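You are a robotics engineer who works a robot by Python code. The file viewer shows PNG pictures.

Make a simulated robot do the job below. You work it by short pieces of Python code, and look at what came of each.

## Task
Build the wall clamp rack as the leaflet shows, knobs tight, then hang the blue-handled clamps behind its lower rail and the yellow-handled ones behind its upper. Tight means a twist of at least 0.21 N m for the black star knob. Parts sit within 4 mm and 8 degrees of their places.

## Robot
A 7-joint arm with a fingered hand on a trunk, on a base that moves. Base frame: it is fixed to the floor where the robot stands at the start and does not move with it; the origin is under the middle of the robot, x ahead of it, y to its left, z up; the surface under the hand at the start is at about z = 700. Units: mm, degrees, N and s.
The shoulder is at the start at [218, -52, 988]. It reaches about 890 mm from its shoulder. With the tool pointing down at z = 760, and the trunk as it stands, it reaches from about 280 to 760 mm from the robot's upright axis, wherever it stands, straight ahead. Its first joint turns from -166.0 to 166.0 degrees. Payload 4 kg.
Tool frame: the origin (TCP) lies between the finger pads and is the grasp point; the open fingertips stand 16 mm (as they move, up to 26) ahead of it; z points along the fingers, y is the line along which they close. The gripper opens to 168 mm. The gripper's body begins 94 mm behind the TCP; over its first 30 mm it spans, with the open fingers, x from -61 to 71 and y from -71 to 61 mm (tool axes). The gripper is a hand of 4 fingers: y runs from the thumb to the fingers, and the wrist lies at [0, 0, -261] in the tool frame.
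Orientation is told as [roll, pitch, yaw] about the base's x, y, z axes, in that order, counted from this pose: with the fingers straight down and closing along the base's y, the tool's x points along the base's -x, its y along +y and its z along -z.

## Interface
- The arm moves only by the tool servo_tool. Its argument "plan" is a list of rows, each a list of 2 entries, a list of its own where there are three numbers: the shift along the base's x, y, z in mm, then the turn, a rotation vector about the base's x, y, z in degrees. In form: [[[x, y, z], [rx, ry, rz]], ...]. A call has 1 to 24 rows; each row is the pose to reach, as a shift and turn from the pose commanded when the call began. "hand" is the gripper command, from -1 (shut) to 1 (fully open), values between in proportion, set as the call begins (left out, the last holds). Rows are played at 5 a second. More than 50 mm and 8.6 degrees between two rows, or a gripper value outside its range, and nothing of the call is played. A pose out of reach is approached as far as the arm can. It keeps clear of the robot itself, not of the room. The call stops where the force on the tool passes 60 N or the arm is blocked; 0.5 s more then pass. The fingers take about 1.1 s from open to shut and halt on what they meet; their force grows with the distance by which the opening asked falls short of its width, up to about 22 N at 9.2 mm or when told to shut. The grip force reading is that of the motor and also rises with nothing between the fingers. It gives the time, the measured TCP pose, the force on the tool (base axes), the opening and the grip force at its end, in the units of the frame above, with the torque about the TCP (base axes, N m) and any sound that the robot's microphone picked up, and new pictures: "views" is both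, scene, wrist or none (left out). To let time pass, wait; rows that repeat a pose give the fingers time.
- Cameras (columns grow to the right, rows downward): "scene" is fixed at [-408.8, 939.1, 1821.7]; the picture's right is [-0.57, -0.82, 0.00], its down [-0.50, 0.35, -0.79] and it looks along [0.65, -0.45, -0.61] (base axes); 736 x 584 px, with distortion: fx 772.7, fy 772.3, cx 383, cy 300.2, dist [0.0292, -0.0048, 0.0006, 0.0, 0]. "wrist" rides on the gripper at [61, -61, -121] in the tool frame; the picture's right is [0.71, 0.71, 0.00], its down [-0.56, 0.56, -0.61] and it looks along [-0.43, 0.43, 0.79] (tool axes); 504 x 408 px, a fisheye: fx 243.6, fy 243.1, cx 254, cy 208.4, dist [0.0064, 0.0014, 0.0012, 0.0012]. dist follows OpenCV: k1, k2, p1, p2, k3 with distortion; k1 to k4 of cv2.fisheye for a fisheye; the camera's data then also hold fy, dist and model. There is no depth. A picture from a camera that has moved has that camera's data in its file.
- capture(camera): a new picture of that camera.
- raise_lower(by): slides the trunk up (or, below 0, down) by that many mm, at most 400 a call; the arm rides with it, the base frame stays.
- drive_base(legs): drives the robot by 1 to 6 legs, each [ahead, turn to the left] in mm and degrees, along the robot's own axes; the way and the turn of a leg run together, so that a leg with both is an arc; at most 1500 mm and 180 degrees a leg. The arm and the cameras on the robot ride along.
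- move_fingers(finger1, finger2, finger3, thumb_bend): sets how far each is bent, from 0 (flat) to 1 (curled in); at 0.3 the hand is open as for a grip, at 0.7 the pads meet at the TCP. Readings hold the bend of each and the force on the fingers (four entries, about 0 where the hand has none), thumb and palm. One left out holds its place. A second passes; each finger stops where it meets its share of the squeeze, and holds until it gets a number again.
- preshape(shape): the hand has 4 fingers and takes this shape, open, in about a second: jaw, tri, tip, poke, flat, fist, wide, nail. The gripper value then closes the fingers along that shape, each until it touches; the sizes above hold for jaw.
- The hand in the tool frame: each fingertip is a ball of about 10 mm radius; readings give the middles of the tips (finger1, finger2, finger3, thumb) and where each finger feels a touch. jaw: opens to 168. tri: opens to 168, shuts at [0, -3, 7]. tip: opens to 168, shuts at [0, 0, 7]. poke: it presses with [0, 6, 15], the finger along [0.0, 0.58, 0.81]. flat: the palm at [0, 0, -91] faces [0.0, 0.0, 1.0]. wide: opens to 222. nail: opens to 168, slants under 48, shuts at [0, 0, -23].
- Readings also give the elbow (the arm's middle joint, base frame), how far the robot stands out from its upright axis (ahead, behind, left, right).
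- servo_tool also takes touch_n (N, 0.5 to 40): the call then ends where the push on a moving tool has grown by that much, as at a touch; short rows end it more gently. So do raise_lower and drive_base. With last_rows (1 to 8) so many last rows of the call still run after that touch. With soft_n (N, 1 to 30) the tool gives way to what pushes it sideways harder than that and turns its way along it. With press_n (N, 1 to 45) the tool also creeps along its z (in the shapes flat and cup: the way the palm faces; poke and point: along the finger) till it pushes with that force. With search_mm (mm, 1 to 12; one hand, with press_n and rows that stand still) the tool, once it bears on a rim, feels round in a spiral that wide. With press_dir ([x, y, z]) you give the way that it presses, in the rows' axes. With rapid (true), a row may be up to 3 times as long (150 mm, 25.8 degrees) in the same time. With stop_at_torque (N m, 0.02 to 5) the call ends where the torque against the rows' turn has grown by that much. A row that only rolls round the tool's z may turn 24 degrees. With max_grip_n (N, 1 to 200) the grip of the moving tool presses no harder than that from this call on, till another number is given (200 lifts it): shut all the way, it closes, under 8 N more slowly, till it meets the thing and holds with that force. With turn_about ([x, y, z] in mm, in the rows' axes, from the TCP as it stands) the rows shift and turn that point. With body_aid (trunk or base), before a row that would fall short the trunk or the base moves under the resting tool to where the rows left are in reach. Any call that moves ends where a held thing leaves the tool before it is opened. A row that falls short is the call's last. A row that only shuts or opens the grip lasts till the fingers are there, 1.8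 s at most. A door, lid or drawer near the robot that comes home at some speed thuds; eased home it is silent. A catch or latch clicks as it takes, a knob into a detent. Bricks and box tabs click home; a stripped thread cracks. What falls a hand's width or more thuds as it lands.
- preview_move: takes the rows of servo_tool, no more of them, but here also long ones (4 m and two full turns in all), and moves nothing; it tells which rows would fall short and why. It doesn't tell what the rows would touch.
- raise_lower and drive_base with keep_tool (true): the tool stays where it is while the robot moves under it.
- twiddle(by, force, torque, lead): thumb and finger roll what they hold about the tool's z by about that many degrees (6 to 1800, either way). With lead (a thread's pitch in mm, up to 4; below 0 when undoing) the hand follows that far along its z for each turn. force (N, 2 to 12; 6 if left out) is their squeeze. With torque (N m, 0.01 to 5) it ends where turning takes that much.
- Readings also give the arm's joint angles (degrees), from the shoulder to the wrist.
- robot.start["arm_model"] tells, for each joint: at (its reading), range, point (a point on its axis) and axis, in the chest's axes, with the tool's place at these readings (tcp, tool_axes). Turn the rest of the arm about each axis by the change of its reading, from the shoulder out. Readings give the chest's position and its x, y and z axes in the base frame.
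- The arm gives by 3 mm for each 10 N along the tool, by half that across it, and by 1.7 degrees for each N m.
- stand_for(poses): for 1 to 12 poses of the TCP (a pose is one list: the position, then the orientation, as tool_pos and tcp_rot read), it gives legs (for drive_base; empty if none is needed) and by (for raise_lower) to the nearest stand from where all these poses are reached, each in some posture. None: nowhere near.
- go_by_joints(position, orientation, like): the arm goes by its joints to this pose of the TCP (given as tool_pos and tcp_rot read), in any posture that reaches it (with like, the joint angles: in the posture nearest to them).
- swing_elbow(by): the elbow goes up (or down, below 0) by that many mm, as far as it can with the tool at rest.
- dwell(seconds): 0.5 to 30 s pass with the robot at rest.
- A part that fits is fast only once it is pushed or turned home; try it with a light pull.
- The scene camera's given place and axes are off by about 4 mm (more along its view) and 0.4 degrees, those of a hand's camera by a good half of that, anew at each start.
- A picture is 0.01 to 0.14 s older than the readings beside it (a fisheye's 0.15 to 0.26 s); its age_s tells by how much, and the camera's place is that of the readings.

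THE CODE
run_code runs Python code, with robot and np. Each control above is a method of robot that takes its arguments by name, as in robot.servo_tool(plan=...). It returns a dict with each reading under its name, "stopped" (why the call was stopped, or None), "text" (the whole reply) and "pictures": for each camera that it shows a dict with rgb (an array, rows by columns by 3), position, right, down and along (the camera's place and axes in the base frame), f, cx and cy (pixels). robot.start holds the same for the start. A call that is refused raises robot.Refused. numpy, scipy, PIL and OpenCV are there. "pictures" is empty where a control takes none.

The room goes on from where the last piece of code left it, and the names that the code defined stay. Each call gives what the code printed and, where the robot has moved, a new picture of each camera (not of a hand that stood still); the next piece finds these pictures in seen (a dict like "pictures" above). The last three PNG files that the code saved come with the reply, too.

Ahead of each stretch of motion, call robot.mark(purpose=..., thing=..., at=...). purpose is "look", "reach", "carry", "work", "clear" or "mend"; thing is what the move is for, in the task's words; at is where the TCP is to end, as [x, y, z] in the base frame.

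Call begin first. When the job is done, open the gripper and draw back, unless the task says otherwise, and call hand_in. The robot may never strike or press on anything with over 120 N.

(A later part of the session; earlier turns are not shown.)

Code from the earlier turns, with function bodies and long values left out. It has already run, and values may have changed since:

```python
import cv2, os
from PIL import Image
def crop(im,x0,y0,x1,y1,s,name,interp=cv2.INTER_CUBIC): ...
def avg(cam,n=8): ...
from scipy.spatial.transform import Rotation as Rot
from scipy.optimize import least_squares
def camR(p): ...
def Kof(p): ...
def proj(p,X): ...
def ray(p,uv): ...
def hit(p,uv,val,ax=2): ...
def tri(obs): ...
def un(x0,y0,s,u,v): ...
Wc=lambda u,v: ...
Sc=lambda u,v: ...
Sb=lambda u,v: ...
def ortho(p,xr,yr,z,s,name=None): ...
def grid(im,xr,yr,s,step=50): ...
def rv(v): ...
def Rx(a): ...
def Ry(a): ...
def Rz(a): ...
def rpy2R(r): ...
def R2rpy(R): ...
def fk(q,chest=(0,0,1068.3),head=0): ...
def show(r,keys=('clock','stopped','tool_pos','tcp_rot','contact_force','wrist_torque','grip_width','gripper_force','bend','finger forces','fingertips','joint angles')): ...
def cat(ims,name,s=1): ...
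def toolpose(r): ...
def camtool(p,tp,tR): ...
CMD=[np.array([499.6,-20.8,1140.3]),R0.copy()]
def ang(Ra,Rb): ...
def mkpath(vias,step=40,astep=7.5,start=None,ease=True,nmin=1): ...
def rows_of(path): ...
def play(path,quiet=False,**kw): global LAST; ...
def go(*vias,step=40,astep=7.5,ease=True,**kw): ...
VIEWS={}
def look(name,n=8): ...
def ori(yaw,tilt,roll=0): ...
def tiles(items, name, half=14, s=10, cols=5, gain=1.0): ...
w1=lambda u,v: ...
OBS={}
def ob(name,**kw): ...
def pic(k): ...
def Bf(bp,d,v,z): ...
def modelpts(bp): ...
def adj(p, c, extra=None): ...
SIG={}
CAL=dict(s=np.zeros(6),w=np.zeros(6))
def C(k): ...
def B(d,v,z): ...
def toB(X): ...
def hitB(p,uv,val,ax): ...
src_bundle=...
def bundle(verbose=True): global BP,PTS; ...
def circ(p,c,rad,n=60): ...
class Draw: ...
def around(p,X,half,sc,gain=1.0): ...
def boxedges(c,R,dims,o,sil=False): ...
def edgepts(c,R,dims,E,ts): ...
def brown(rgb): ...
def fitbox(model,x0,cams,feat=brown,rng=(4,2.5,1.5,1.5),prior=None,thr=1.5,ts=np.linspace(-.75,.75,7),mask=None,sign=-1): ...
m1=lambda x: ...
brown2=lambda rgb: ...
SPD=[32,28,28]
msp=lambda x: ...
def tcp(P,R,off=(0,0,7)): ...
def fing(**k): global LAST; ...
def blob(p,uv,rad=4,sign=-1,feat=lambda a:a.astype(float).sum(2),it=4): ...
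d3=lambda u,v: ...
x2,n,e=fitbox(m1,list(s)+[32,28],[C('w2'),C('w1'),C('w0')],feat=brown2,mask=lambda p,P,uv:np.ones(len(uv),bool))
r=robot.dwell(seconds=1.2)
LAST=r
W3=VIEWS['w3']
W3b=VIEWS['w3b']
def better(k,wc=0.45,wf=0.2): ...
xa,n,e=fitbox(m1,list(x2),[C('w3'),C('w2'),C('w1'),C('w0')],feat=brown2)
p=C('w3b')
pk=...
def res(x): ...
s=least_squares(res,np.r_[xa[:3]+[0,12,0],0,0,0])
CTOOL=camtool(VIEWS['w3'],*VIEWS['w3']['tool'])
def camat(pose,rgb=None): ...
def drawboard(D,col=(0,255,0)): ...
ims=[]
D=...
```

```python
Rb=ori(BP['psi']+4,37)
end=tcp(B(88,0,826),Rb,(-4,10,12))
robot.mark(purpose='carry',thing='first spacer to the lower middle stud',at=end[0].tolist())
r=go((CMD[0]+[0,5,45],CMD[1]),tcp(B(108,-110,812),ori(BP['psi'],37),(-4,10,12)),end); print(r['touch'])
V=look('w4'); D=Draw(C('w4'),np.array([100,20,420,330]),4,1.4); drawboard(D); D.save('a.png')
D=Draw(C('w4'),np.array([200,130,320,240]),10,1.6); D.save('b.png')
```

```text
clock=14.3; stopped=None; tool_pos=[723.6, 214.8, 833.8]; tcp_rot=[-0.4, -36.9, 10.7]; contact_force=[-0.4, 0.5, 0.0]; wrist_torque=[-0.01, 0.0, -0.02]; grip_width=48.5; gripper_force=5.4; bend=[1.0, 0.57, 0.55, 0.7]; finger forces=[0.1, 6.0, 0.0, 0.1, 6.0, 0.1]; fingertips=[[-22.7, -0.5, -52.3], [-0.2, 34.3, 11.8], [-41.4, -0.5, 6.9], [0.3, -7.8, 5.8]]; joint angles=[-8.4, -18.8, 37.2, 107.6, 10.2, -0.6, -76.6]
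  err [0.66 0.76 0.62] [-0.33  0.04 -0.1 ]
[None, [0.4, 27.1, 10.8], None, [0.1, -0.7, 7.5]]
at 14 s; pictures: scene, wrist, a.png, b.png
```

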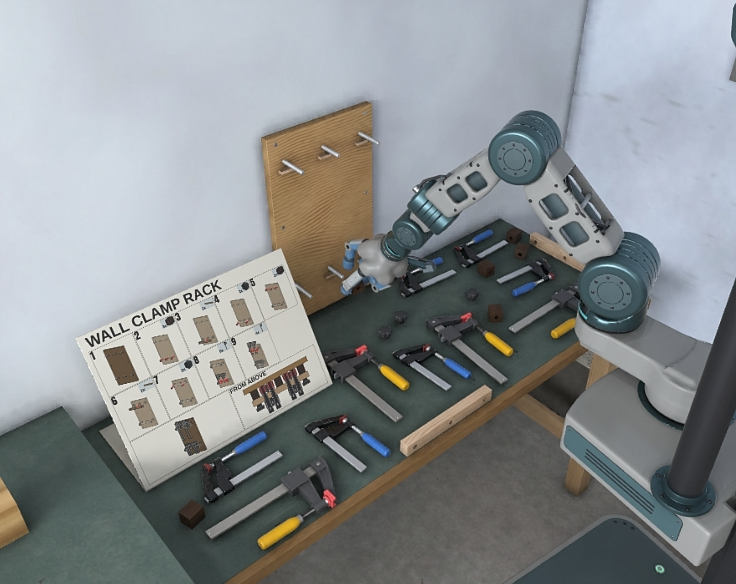

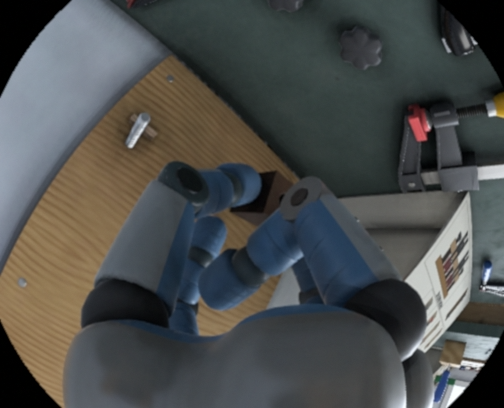

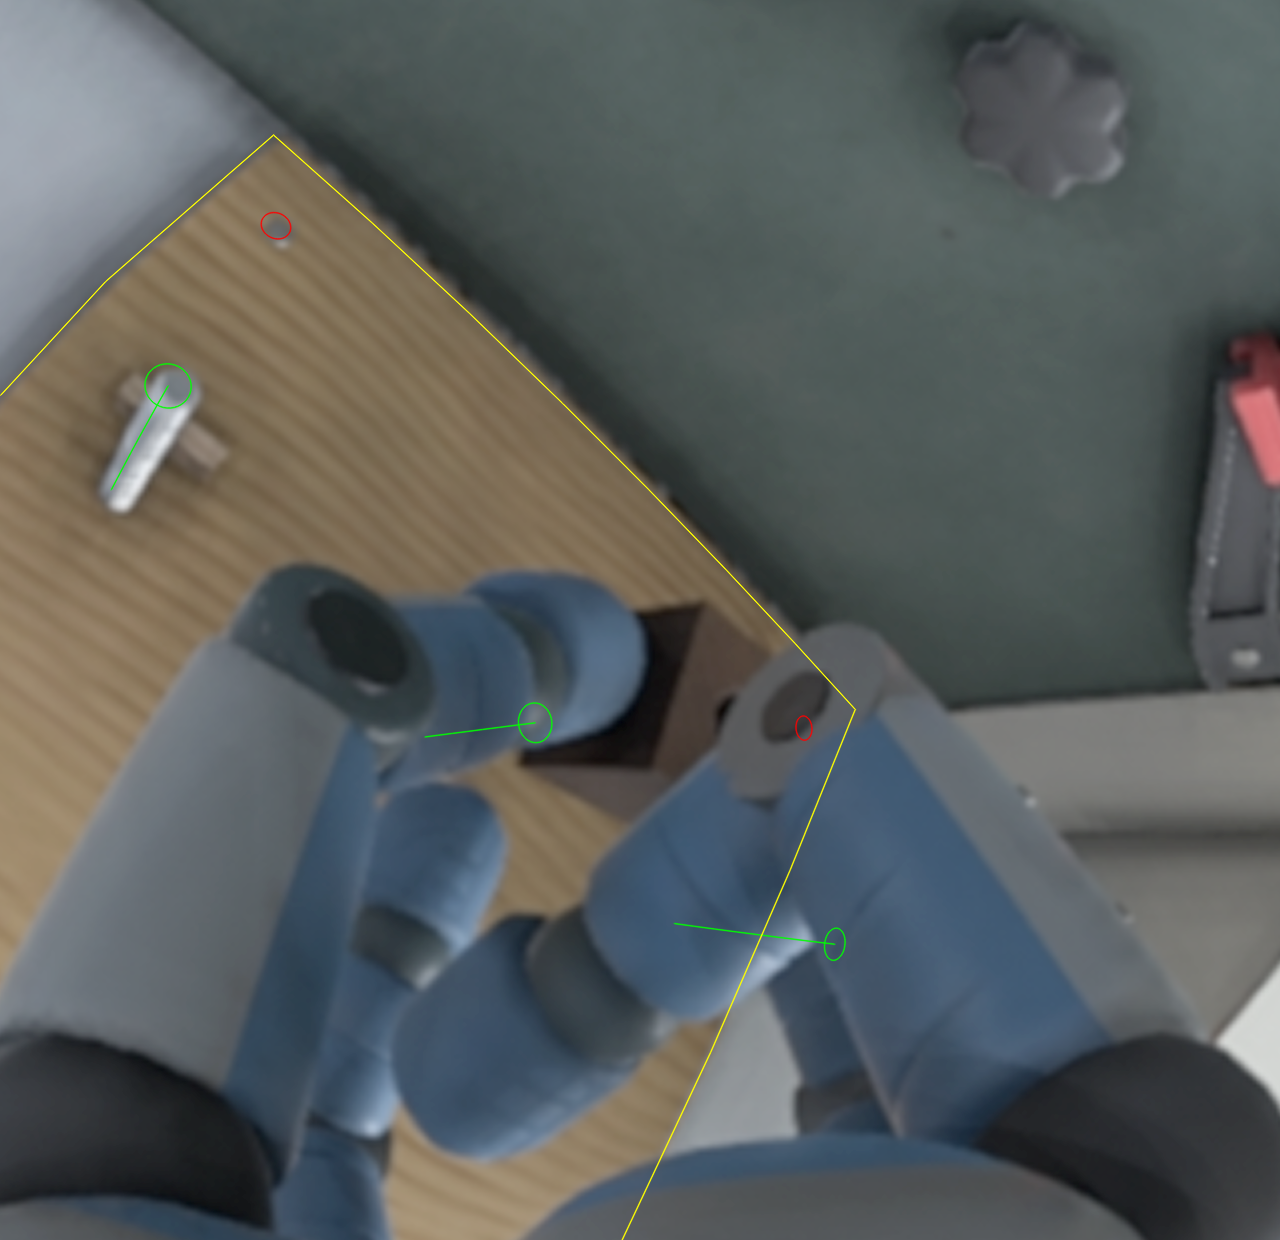

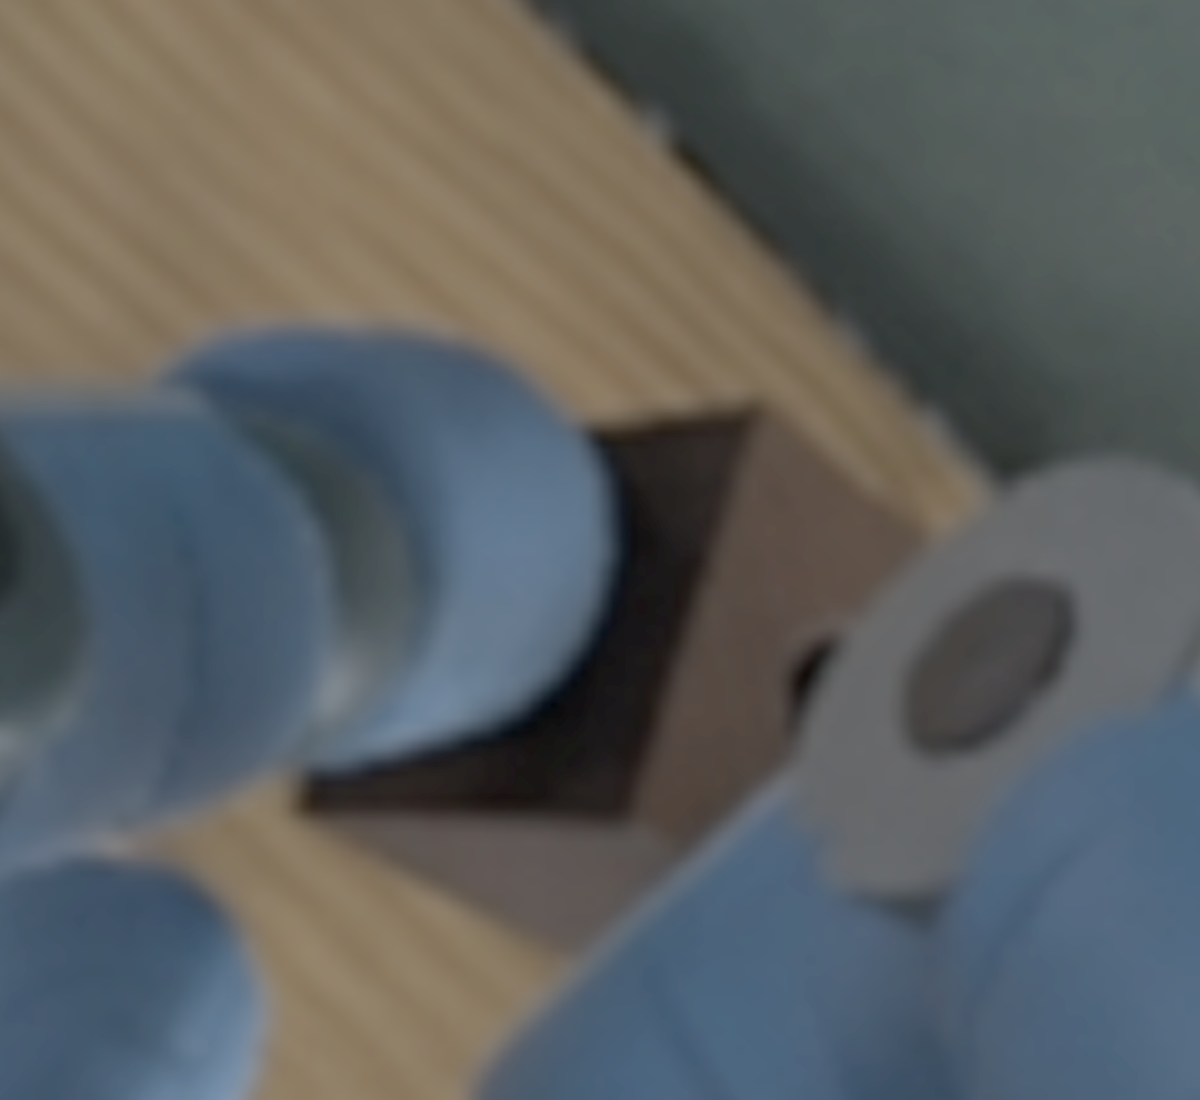

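```python
W4=VIEWS['w4']; q4=lambda u,v:(100+u/4,20+v/4)
ob('tLR',w4=q4(175,390)); ob('bLR',w4=q4(118,496)); ob('scrBR',w4=q4(278,232)); ob('scrMR',w4=blob(W4,(22.5,283),6,1,lambda a:a[...,2].astype(float)-a[...,0]))
ob('leafBR',w4=(470,192)); ob('rivL',w4=q4(1245,657))
bundle()
tiles([(n,W4,OBS[n]['w4']) for n in OBS if 'w4' in OBS[n]],'b.png',half=12,s=10,cols=6,gain=1.2)
def fitpicks(p,x0,dims,corners,edges,prior=None):
    h=np.array(dims)/2
    def res(x):
        R=rv(x[3:6])@x0[1]; c=x[:3]; out=[]
        for k,uv in corners.items(): out+=list((proj(p,c+R@(np.array(k)*h))[0]-uv)/.4)
        for (a,b),uv in edges:
            P=proj(p,[c+R@((np.array(a)+(np.array(b)-np.array(a))*t)*h) for t in np.linspace(0,1,21)]); i=np.clip(np.argmin(np.linalg.norm(P-uv,axis=1)),1,19)
            t=P[i+1]-P[i-1]; t/=np.linalg.norm(t); d=np.array(uv)-P[i]; out.append((t[0]*d[1]-t[1]*d[0])/.4)
        if prior: out+=list(prior(c,R))
        return np.array(out)
    s=least_squares(res,np.r_[x0[0],0,0,0]); sd=np.sqrt(np.diag(np.linalg.inv(s.jac.T@s.jac)))
    return s.x[:3],rv(s.x[3:])@x0[1],s.fun,sd
z10=lambda u,v:np.array([200+u/10,130+v/10])
p=C('w4'); RB=Rz(BP['psi'])
tp,tR=CMD
tips=np.array(LAST['fingertips']); mid=tp+tR@((tips[1]+tips[3])/2)
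c,Rs,f,sd=fitpicks(p,(B(88,0,826),RB),SPD,{(-1,-1,-1):z10(760,402),(-1,-1,1):z10(627,822),(1,-1,1):z10(295,812)},
  [(((-1,-1,-1),(-1,1,-1)),z10(925,540)),(((1,-1,1),(1,1,1)),z10(560,948)),(((-1,-1,-1),(1,-1,-1)),z10(595,428)),(((-1,-1,1),(-1,1,1)),z10(670,848))],
  prior=lambda c,R:[(R[:,1]@(c-mid))/0.7])
print(toB(c),np.degrees(Rot.from_matrix(RB.T@Rs).as_rotvec()),f,sd)
print('tips in spacer',[Rs.T@(tp+tR@t-c) for t in tips[1:]])
D=Draw(p,np.array([200,130,320,240]),10,1.6); D.box3(c,Rs,SPD); D.ring(c-16*Rs[:,0],Rs[:,0],4.5); D.save('a.png')
```

```text
scene [ 2.5   2.96 -4.56  0.07 -0.07  0.14] wrist [ 0.89 -0.16 -1.29 -0.18  0.01 -0.27] sd [1.76 1.79 1.96 0.11 0.11 0.11]
{'x': '817.8±1.7', 'y': '236.6±2.3', 'psi': '6.7±0.2', 'zl': '823.3±1.6', 'zu': '1118.4±1.5', 'sp': '95.1±0.4', 'lo': '60.8±0.6', 'lm': '50.0±0.8', 'sv': '110.4±0.4', 'z1': '743.0±1.7', 'z2': '973.2±1.5', 'z3': '1158.7±1.6', 'zt': '703.1±1.9'}
w0 [ 0.08  0.11  0.04  0.01 -0.02  0.03] rms 0.48 {'corner': [0.0, 1.1], 'leafBR': [0.8, -0.3], 'scrBL': [0.7, 1.3], 'tLL': [0.1, -0.9], 'bLM': [-0.8, -0.0]}
w1 [-0.74 -0.39 -0.06 -0.01  0.04 -0.02] rms 0.19 {}
w2 [ 0.49  0.11  0.49  0.02 -0.03 -0.01] rms 0.28 {'leafBL': [-0.7, 0.4]}
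w3 [ 0.47  0.27 -0.17  0.01 -0.    0.02] rms 0.19 {}
w3b [-0.39  0.22 -0.13  0.    0.01  0.  ] rms 0.08 {}
w4 [ 0.08 -0.36 -0.16 -0.01  0.01 -0.04] rms 0.24 {}
s None rms 0.25 {}
{'rivC': [628.5, 78.6, 719.6], 'rivR': [540.0, -280.4, 721.4], 'corner': [894.7, -355.7, 705.1], 'leafBR': [596.4, 367.7, 709.8], 'barB1b': [772.2, -90.0, 712.4], 'boardBR': [831.7, 106.0, 720.0], 'leafBL': [551.0, 782.4, 707.2], 'st1': [613.0, -39.6, 703.5], 'st2': [691.7, 58.0, 702.4], 'st3': [687.6, -84.3, 703.8]}
[ 87.88   1.05 824.74] [-11.16   0.44  -6.04] [-0.49  0.8   0.17 -0.01  0.51 -0.41  0.09 -0.35 -0.37  0.2  -0.58] [0.65 0.41 0.36 0.6  0.47 0.77]
tips in spacer [array([-6.32, 21.52,  3.38]), array([ 29.25, -12.59,  25.82]), array([ -3.01, -20.71,  -0.38])]
at 14 s; pictures: b.png, a.png
```

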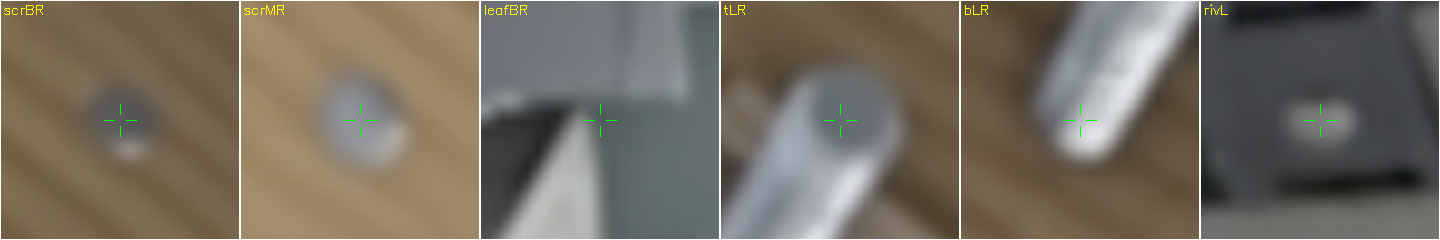

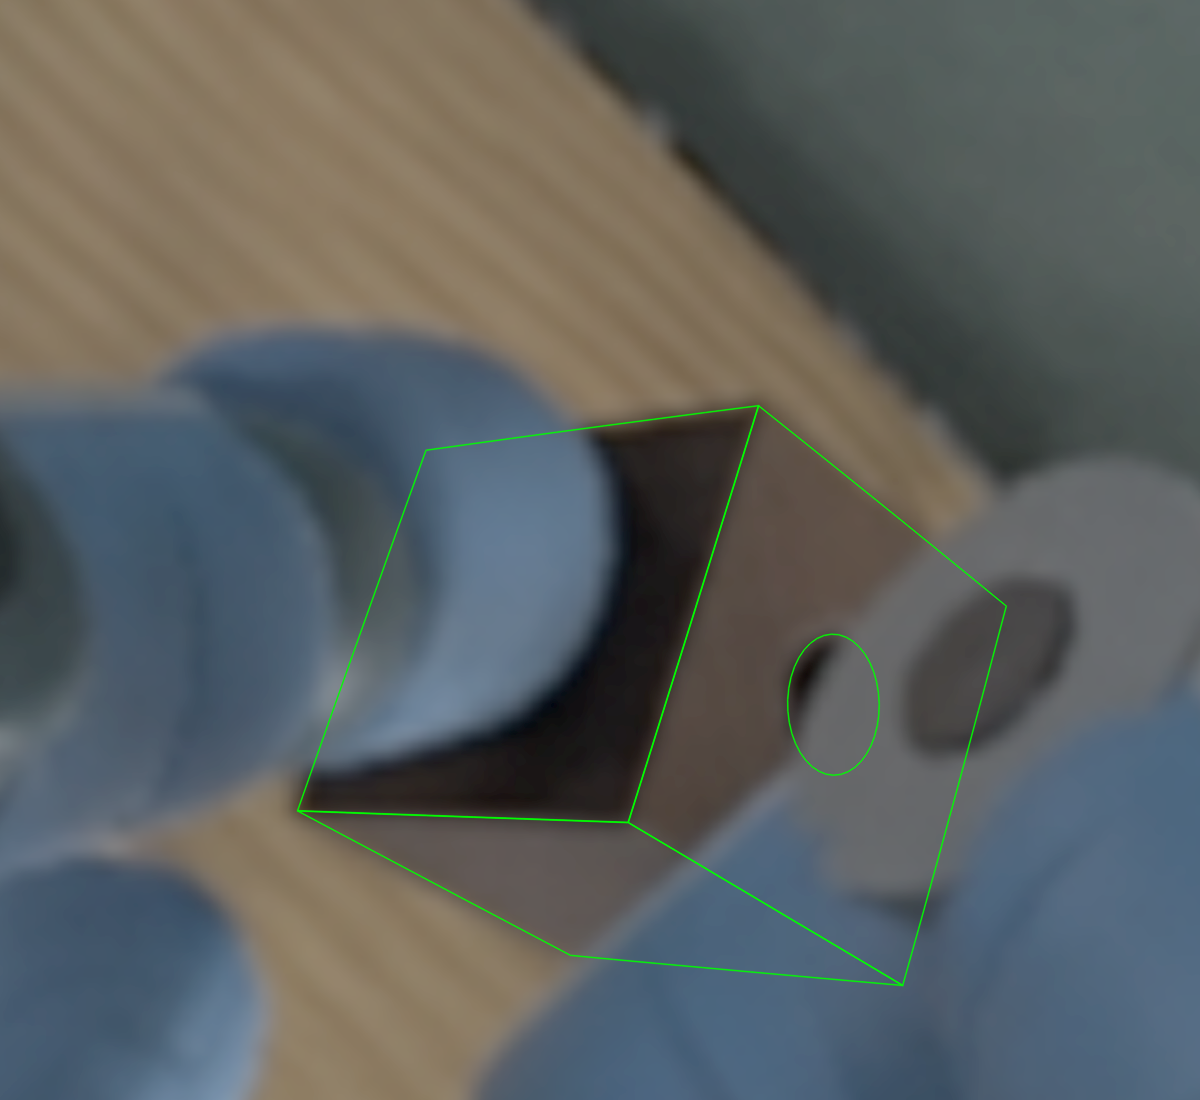

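```python
del OBS['leafBR']['w4']
def held(c,R,pose=None):
    tp,tR=pose or CMD; return (tR.T@(c-tp),tR.T@R)
def place(H,c,R):
    tR=R@H[1].T; return (np.array(c,float)-tR@H[0],tR)
H=held(c,Rs)
RB=Rz(BP['psi'])
r=go(place(H,B(71,0,BP['zl']),RB),step=20,astep=6); print(r['touch'])
V=look('w5'); p=C('w5')
c5,R5=CMD[0]+CMD[1]@H[0],CMD[1]@H[1]
D=Draw(p,np.array([200,130,320,240]),10,1.6); D.box3(c5,R5,SPD); D.save('b.png')
D=Draw(p,np.array([40,0,360,310]),4,1.4); drawboard(D); D.save('a.png')
```

```text
clock=15.5; stopped=None; tool_pos=[742.6, 211.4, 829.6]; tcp_rot=[13.8, -38.0, 8.2]; contact_force=[1.7, 0.4, -0.8]; wrist_torque=[0.01, -0.04, -0.01]; grip_width=48.5; gripper_force=5.8; bend=[1.0, 0.57, 0.55, 0.7]; finger forces=[0.0, 5.7, 0.0, 0.1, 5.9, 0.0]; fingertips=[[-22.7, -0.5, -52.3], [-0.2, 34.3, 11.8], [-41.4, -0.5, 6.9], [0.3, -7.8, 5.8]]; joint angles=[0.2, -17.8, 40.9, 104.1, -8.0, -4.4, -83.2]
  err [ 1.15 -1.48  0.61] [-0.17 -0.07  0.01]
[None, [-0.2, 27.2, 10.5], None, [0.0, -1.5, 7.7]]
at 15 s; pictures: scene, wrist, b.png, a.png
```

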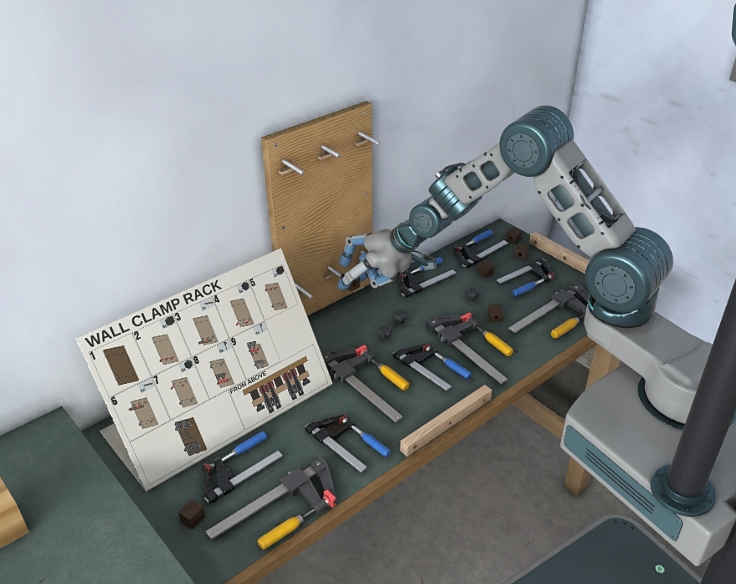

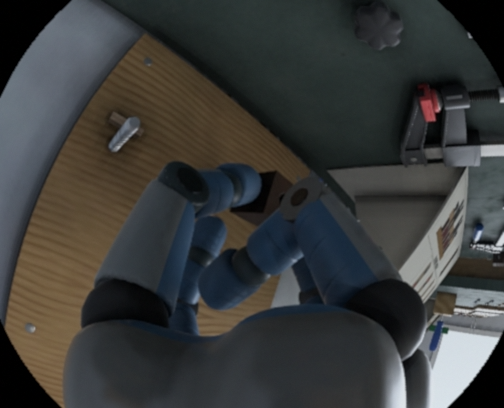

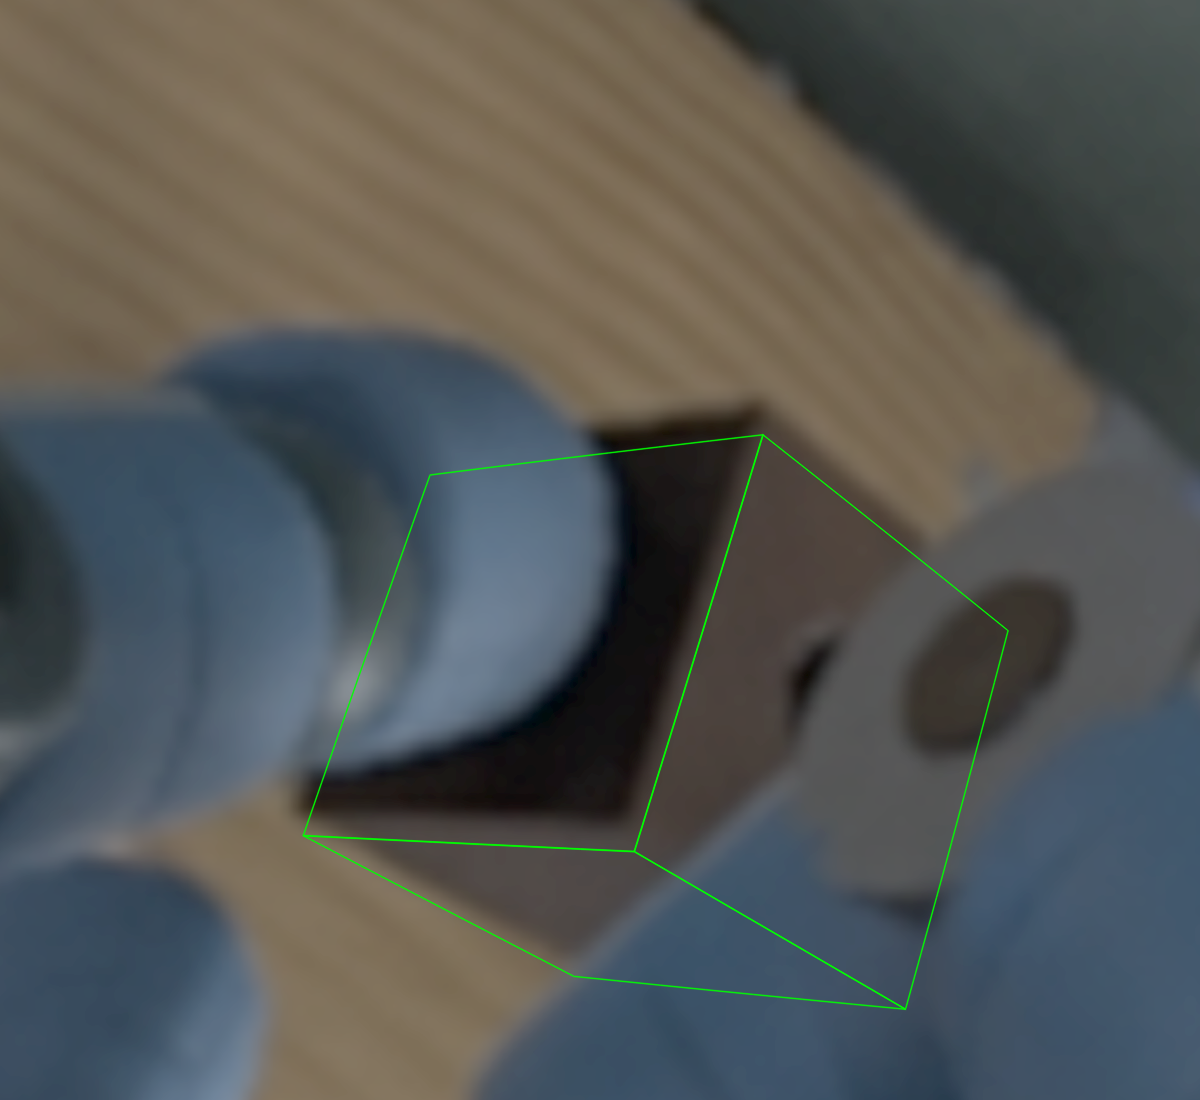

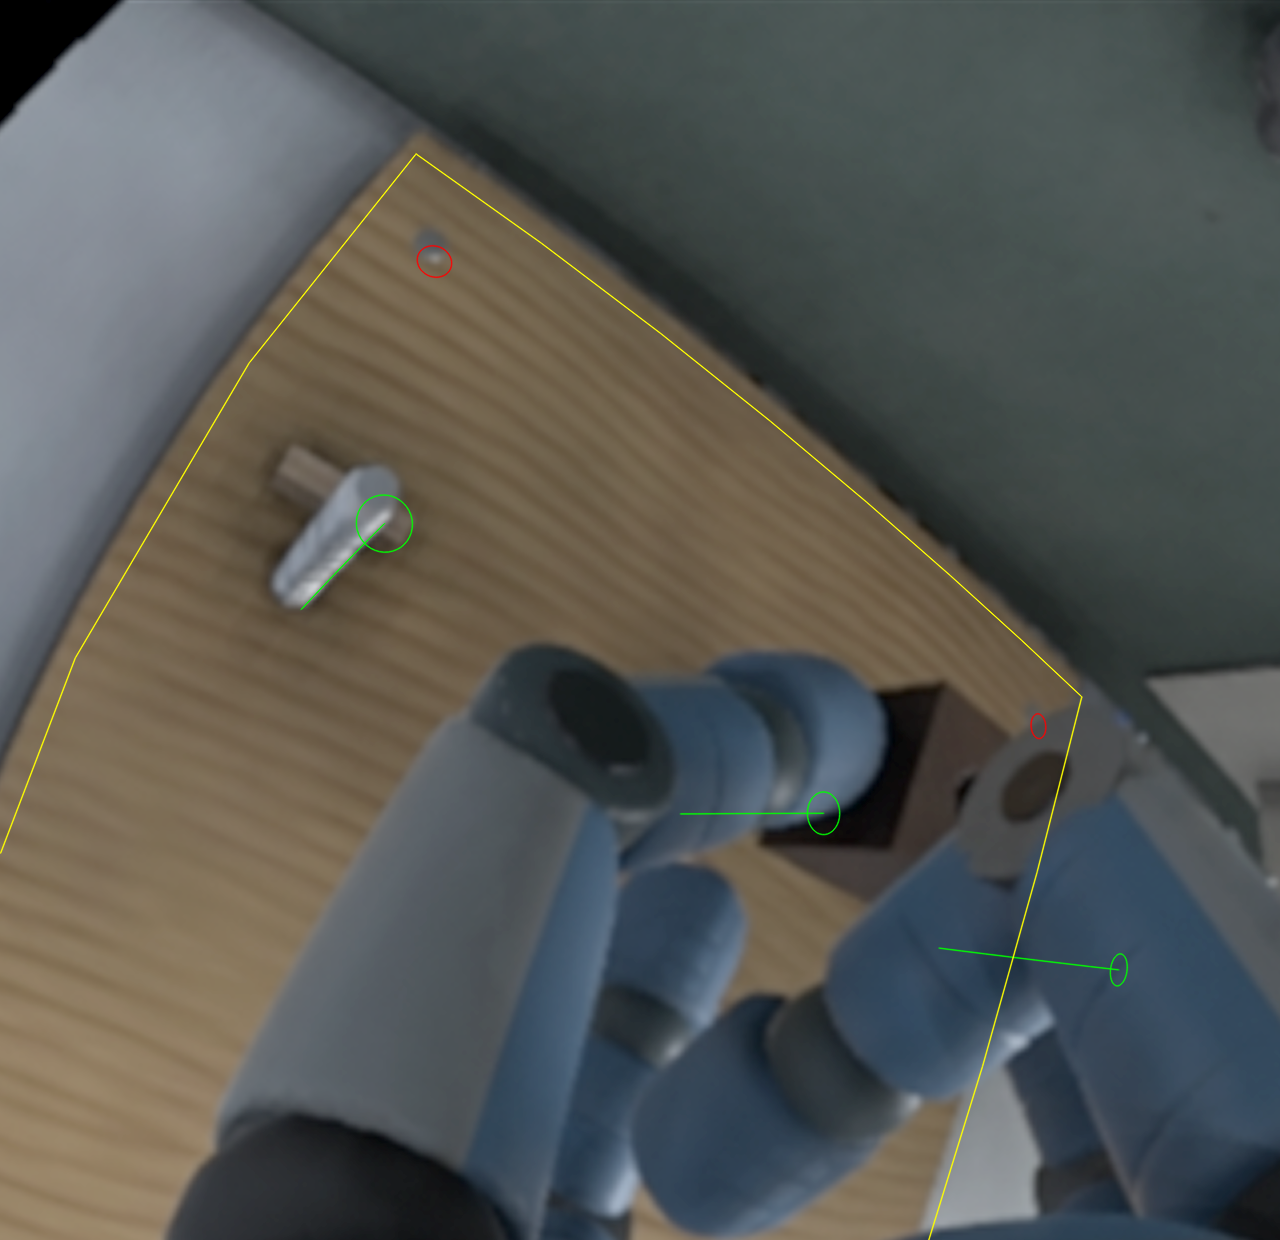

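```python
old=VIEWS['w5']; print(old['age_s'],old['position'])
V=look('w5b'); print(V['age_s'],V['position'],seen['wrist']['position'])
def shift(a,b,box):
    x0,y0,x1,y1=box; f=lambda i:np.float32(i[y0:y1,x0:x1].mean(2))
    return cv2.phaseCorrelate(f(a),f(b),cv2.createHanningWindow((x1-x0,y1-y0),cv2.CV_32F))
print(shift(old['rgb'],V['rgb'],(90,90,170,170)))
f=fk(V['q'],V['chest']); print('fk-cmd',f[0]-CMD[0],np.degrees(Rot.from_matrix(f[1]@CMD[1].T).as_rotvec()), V['chest'],LAST['chest axes'])
f=fk(W4['q'],W4['chest']); print('fk-cmd w4',f[0]-W4['cmd'][0],np.degrees(Rot.from_matrix(f[1]@W4['cmd'][1].T).as_rotvec()))
ims=[]
for nm,pose in(('cmd',tuple(CMD)),('fk',fk(V['q'],V['chest'])[:2])):
    D=Draw(camat(pose,V['rgb']),np.array([90,20,330,250]),3,1.4); drawboard(D); D.box3(pose[0]+pose[1]@H[0],pose[1]@H[1],SPD); ims.append(D.im)
cat(ims,'a.png')
```

```text
0.216 [645.3 106.9 872.3]
0.216 [645.3 106.9 872.3] [645.3 106.9 872.3]
((-0.04584325294174363, -0.06847604765847137), 0.9475678715109825)
fk-cmd [ 0.71 -0.5   0.87] [-0.14 -0.1   0.09] [  -0.     0.3 1067.9] [[1.0, -0.0001, -0.0001], [0.0001, 1.0, 0.0001], [0.0001, -0.0001, 1.0]]
fk-cmd w4 [0.81 0.55 1.52] [-0.29 -0.1  -0.05]
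at 15 s; pictures: a.png
```

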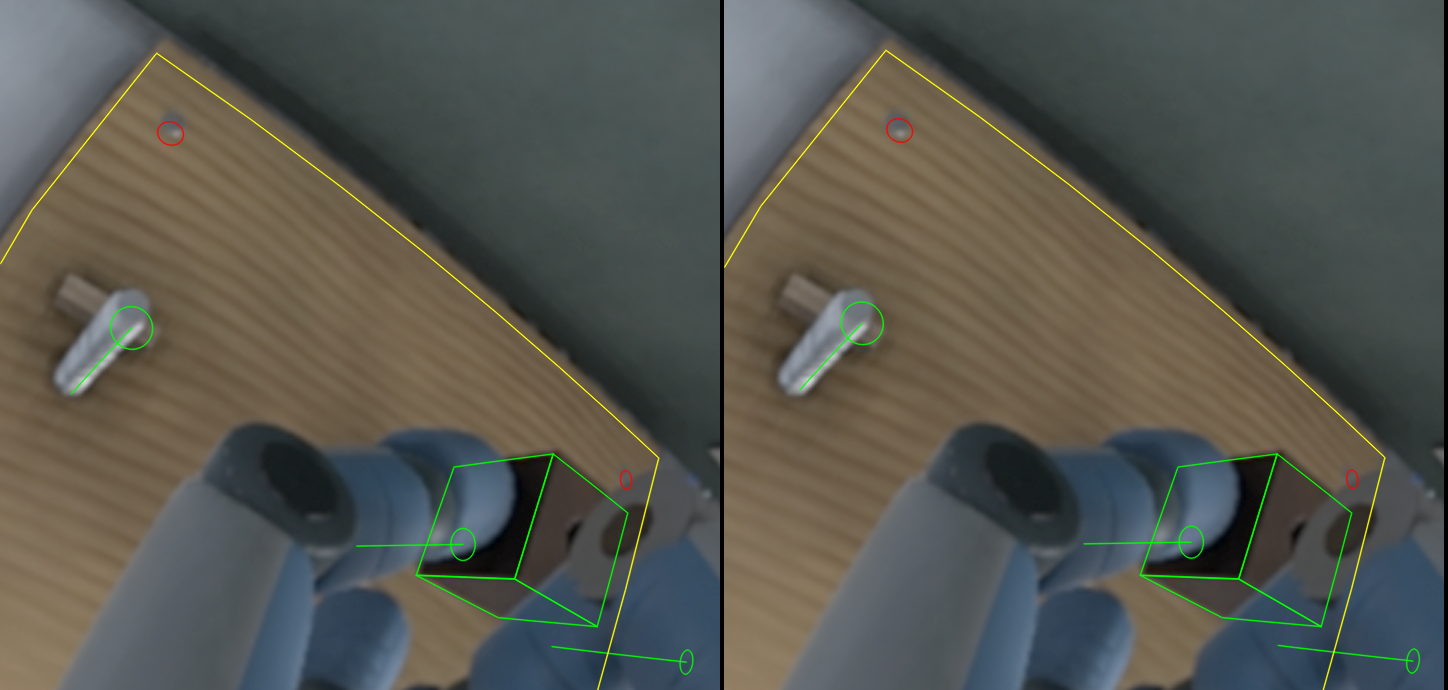

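```python
LAST=robot.dwell(seconds=0.5); show(LAST); print(toolpose(LAST)[0]-CMD[0])
V=look('w5b'); print(shift(old['rgb'],V['rgb'],(90,90,170,170)))
ims=[]
for nm,pose in(('cmd',tuple(CMD)),('read',V['tool'])):
    D=Draw(camat(pose,V['rgb']),np.array([90,20,330,250]),3,1.4); drawboard(D); D.box3(pose[0]+pose[1]@H[0],pose[1]@H[1],SPD); ims.append(D.im)
cat(ims,'a.png')
D=Draw(V,np.array([0,20,170,350]),5,1.2); D.save('b.png')
```

```text
clock=16.0; stopped=None; tool_pos=[742.5, 211.9, 829.7]; tcp_rot=[13.9, -38.0, 8.2]; contact_force=[-0.3, 0.0, -0.6]; wrist_torque=[0.02, 0.0, 0.03]; grip_width=48.5; gripper_force=5.9; bend=[1.0, 0.57, 0.55, 0.7]; finger forces=[0.0, 6.0, 0.0, 0.0, 5.9, 0.0]; fingertips=[[-22.7, -0.5, -52.3], [-0.2, 34.3, 11.8], [-41.4, -0.5, 6.9], [0.3, -7.8, 5.8]]; joint angles=[0.2, -17.8, 40.9, 104.1, -8.1, -4.4, -83.2]
[ 1.05 -0.98  0.71]
((0.7361512150213656, 1.196128346753376), 0.8374453496932983)
at 16 s; pictures: scene, wrist, a.png, b.png
```

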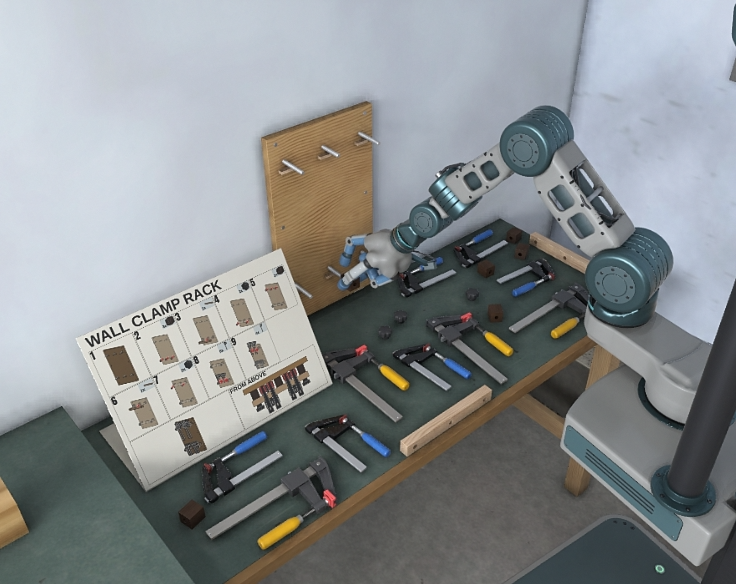

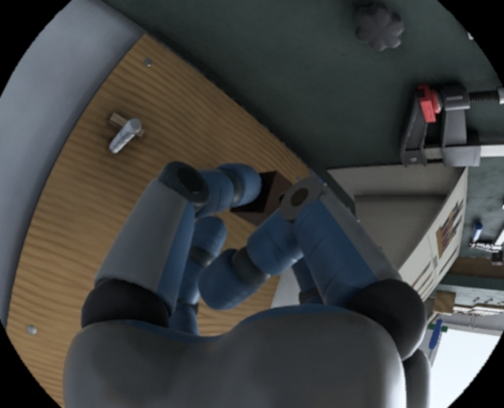

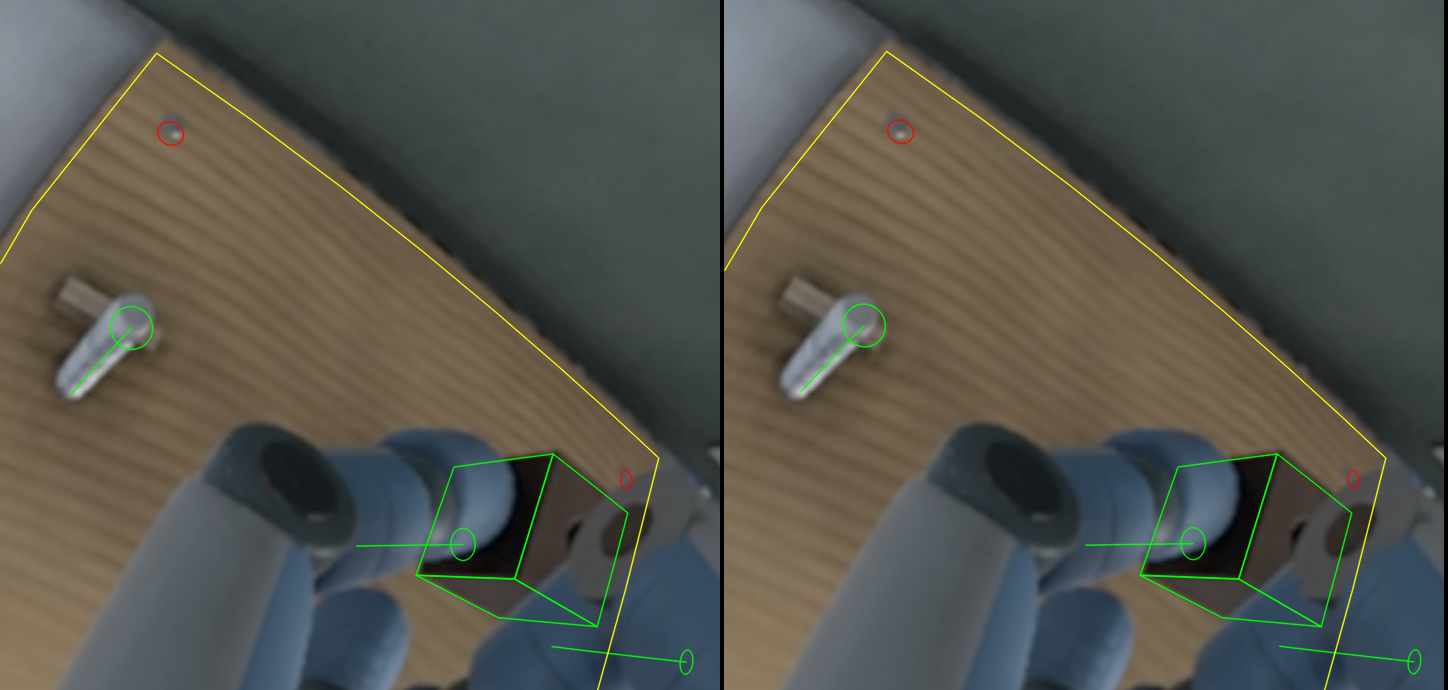

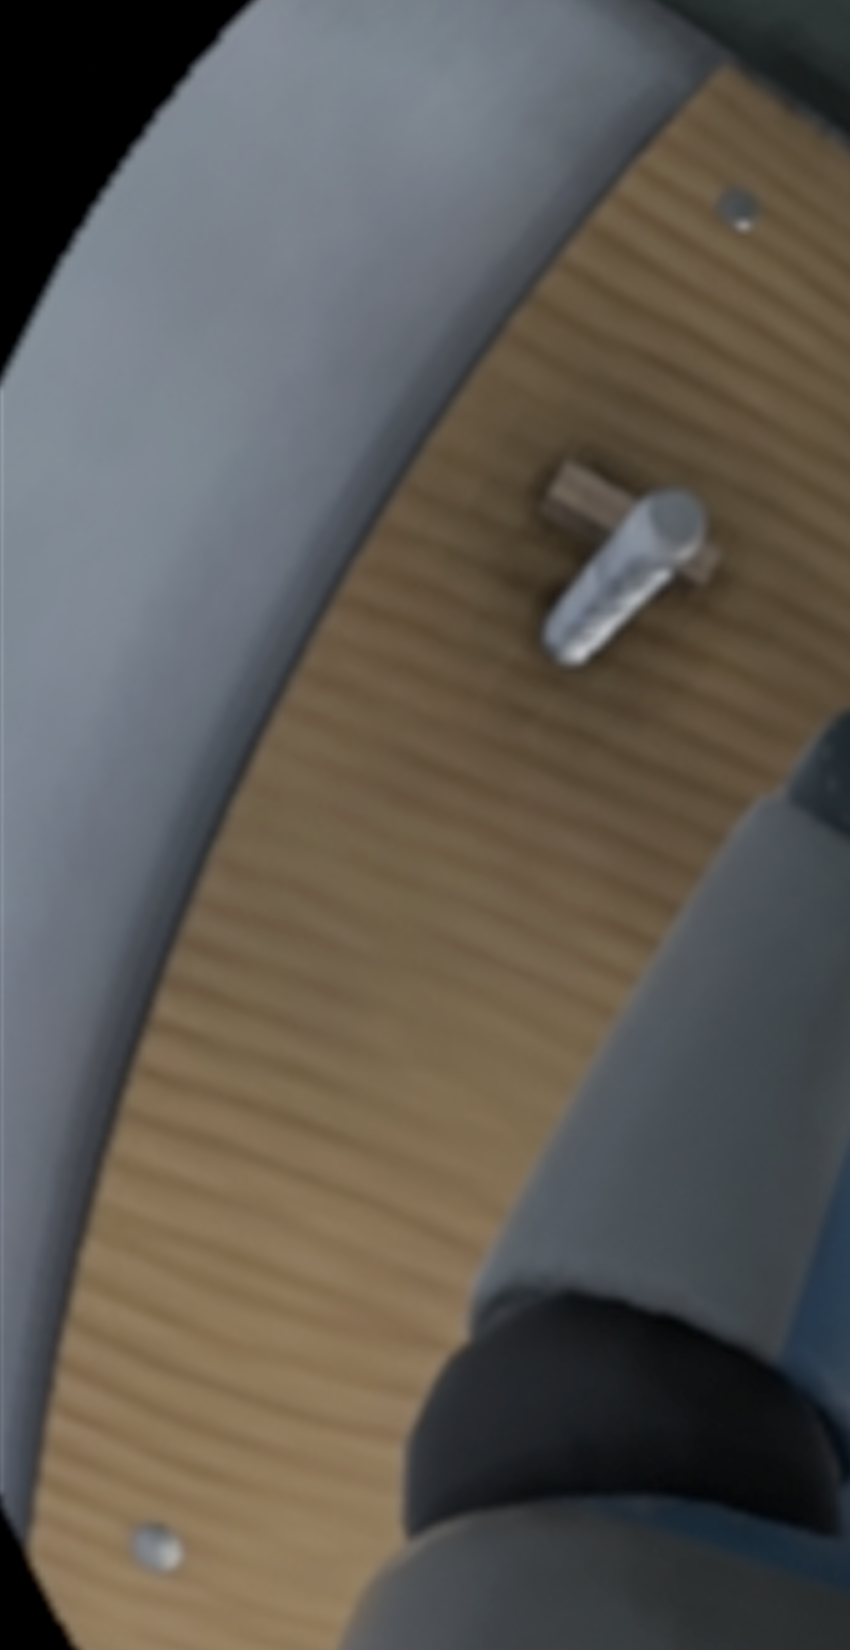

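```python
cs=[camtool(v.get('raw') and {**v,**v['raw']} or v,*v['tool']) for v in VIEWS.values()]
CTOOL['position']=np.mean([c['position'] for c in cs],0)
Rm=Rot.from_matrix([camR(c) for c in cs]).mean().as_matrix(); CTOOL['right'],CTOOL['down'],CTOOL['along']=Rm
print(CTOOL['position'],np.std([c['position'] for c in cs],0))
def fuse(v,usecmd=True):
    if 'raw' not in v: v['raw']={a:v[a] for a in('position','right','down','along')}
    raw={**v,**v['raw']}; Rc=camR(raw).T@camR(CTOOL); pc=raw['position']-Rc@CTOOL['position']
    f=fk(v['q'],v['chest'],v.get('head',0)); L=[(pc,Rc),v['tool'],(f[0]-[0,0,.6],f[1])]
    if usecmd and 'cmd' in v: L.append(v['cmd'])
    p=np.mean([a for a,b in L],0); R=Rot.from_matrix([b for a,b in L]).mean().as_matrix()
    v['pose']=(p,R); v['position']=p+R@CTOOL['position']
    for k in('right','down','along'): v[k]=R@CTOOL[k]
for v in VIEWS.values(): fuse(v)
VSIG={'w1':3,'w2':3,'w4':3}
exec(src_bundle.replace("ex[k]/np.array([.5,.5,.5,.06,.06,.06])","ex[k]/np.array([.4,.4,.4,.06,.06,.06])/VSIG.get(k,1)"))
q5=lambda u,v:(u/5,20+v/5)
ob('tLR',w5b=q5(678,516),w4=q4(179,388)); ob('bLR',w5b=q5(571,641)); ob('scrBR',w5b=q5(738,207)); ob('scrMR',w5b=q5(157,1547)); ob('boardBR',w5b=q5(727,62),w4=q4(274,137))
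ob('rivL',w5b=blob(VIEWS['w5b'],(413,155),5,1))
for n in('tLM','tLL','tUR','tUM','tUL','bLM','bLL','bUR','bUM','bUL','corner','leafBR','leafBL','boardBR','scrBL'): SIG[n]=0.7
bundle()
def look(name,n=8,usecmd=True):
    p=avg('wrist',n); p['tool']=toolpose(LAST); p['q']=np.array(LAST['joint angles']); p['tips']=np.array(LAST['fingertips']); p['chest']=np.array(LAST['chest position']); p['cmd']=(CMD[0].copy(),CMD[1].copy())
    ca=LAST['chest axes']; p['head']=np.degrees(np.arctan2(ca[0][1],ca[0][0]))
    fuse(p,usecmd); VIEWS[name]=p; return p
def P_(k):
    # tool pose of a view, after the bundle
    p=C(k); q=adj(CTOOL,CAL['w']); R=camR(p).T@camR(q); return p['position']-R@q['position'],R
CW=lambda rgb=None:{**adj(CTOOL,CAL['w']),'rgb':rgb}
tips=np.array(LAST['fingertips']); mid=(tips[1]+tips[3])/2
hc,hR,f,sd=fitpicks(CW(),H,SPD,{(-1,-1,-1):z10(760,402),(-1,-1,1):z10(627,822),(1,-1,1):z10(295,812)},
  [(((-1,-1,-1),(-1,1,-1)),z10(925,540)),(((1,-1,1),(1,1,1)),z10(560,948)),(((-1,-1,-1),(1,-1,-1)),z10(595,428)),(((-1,-1,1),(-1,1,1)),z10(670,848))],
  prior=lambda c,R:[(R[:,1]@(c-mid))/0.7])
H=(hc,hR); tp,tR=P_('w5b'); print('pose-cmd',tp-CMD[0])
RB=Rz(BP['psi']); print('spacer',toB(tp+tR@hc),np.degrees(Rot.from_matrix(RB.T@tR@hR).as_rotvec()),'front hole',toB(tp+tR@(hc+16*hR[:,0])))
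```

```text
[  60.7   -62.58 -121.22] [0.51 0.34 0.56]
scene [ 2.54  2.89  0.79  0.08 -0.07  0.2 ] wrist [ 0.22  0.73  0.84 -0.21 -0.03 -0.23] sd [1.69 1.76 1.59 0.11 0.1  0.11]
{'x': '818.6±1.5', 'y': '236.3±1.9', 'psi': '6.7±0.2', 'zl': '822.0±1.6', 'zu': '1116.7±1.6', 'sp': '94.7±0.4', 'lo': '61.7±0.6', 'lm': '50.1±1.3', 'sv': '110.2±0.5', 'z1': '742.2±1.8', 'z2': '971.7±1.5', 'z3': '1156.8±1.6', 'zt': '703.6±1.9'}
w0 [ 0.08  0.01  0.01  0.   -0.02  0.  ] rms 0.50 {'corner': [0.0, 1.0], 'scrBL': [0.6, 1.4], 'tLR': [0.3, -0.9], 'tLL': [0.2, -1.1], 'bLM': [-1.0, -0.0]}
w1 [-0.61 -0.24 -0.16  0.02  0.14 -0.07] rms 0.19 {}
w2 [-0.18 -0.3  -0.34  0.04  0.   -0.02] rms 0.24 {}
w3 [ 0.12  0.04 -0.09  0.    0.    0.01] rms 0.10 {}
w3b [-0.21  0.04 -0.1   0.    0.01  0.  ] rms 0.06 {}
w4 [-0.27 -1.44 -0.46 -0.02  0.16 -0.13] rms 0.36 {'boardBR': [1.2, -0.2]}
w5b [ 0.15  0.11  0.29 -0.01 -0.01 -0.  ] rms 0.42 {'boardBR': [-1.1, 0.3]}
s None rms 0.27 {'bLR': [-0.7, -0.4]}
{'rivC': [629.5, 78.7, 719.7], 'rivR': [541.4, -279.5, 721.2], 'corner': [895.0, -354.4, 704.8], 'leafBR': [598.2, 366.9, 708.9], 'barB1b': [772.3, -89.1, 712.8], 'boardBR': [832.6, 106.7, 718.6], 'leafBL': [551.9, 780.4, 706.5], 'st1': [614.0, -39.1, 704.3], 'st2': [692.3, 58.1, 702.6], 'st3': [688.3, -83.4, 704.2], 'rivL': [663.6, 342.3, 718.7]}
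pose-cmd [ 0.74 -0.29  0.47]
spacer [ 71.11   0.78 823.62] [0.24 0.08 0.45] front hole [ 55.11   0.91 823.6 ]
at 16 s; pictures: none, as the robot has not moved
```

```python
BIAS=np.array([0.74,-0.29,0.47])*0.8   # real minus commanded, here
def placeb(H,c,R): p,R=place(H,c,R); return (p-BIAS,R)
robot.mark(purpose='carry',thing='first spacer onto the lower middle stud',at=placeb(H,B(16,0,BP['zl']),RB)[0].tolist())
path=[placeb(H,B(d,0,BP['zl']),RB) for d in(69,65,61,56,50,45,41,41)]
r=play(path,touch_n=3); print(r.get('mean force'),r['touch'])
V=look('w6'); print(toB(V['pose'][0]+V['pose'][1]@H[0]))
D=Draw(CW(V['rgb']),np.array([200,130,320,240]),8,1.6); D.box3(*H,SPD); D.save('b.png')
```

```text
clock=17.8; stopped=None; tool_pos=[772.7, 216.9, 827.4]; tcp_rot=[13.8, -37.9, 7.8]; contact_force=[0.7, 0.6, -1.0]; wrist_torque=[-0.01, 0.02, 0.06]; grip_width=47.9; gripper_force=5.9; bend=[1.0, 0.57, 0.55, 0.7]; finger forces=[0.0, 6.2, 0.1, 0.0, 5.2, 0.1]; fingertips=[[-22.7, -0.5, -52.3], [-0.2, 34.3, 11.8], [-41.4, -0.5, 6.9], [0.2, -6.9, 5.9]]; joint angles=[-0.6, -16.0, 45.5, 95.3, -8.3, -0.2, -83.0]
  err [ 1.23  1.28 -0.16] [ 0.13  0.19 -0.01]
None [None, [0.7, 28.6, 11.1], None, [0.4, 0.0, 7.2]]
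[ 40.86   0.81 821.22]
at 18 s; pictures: scene, wrist, b.png
```

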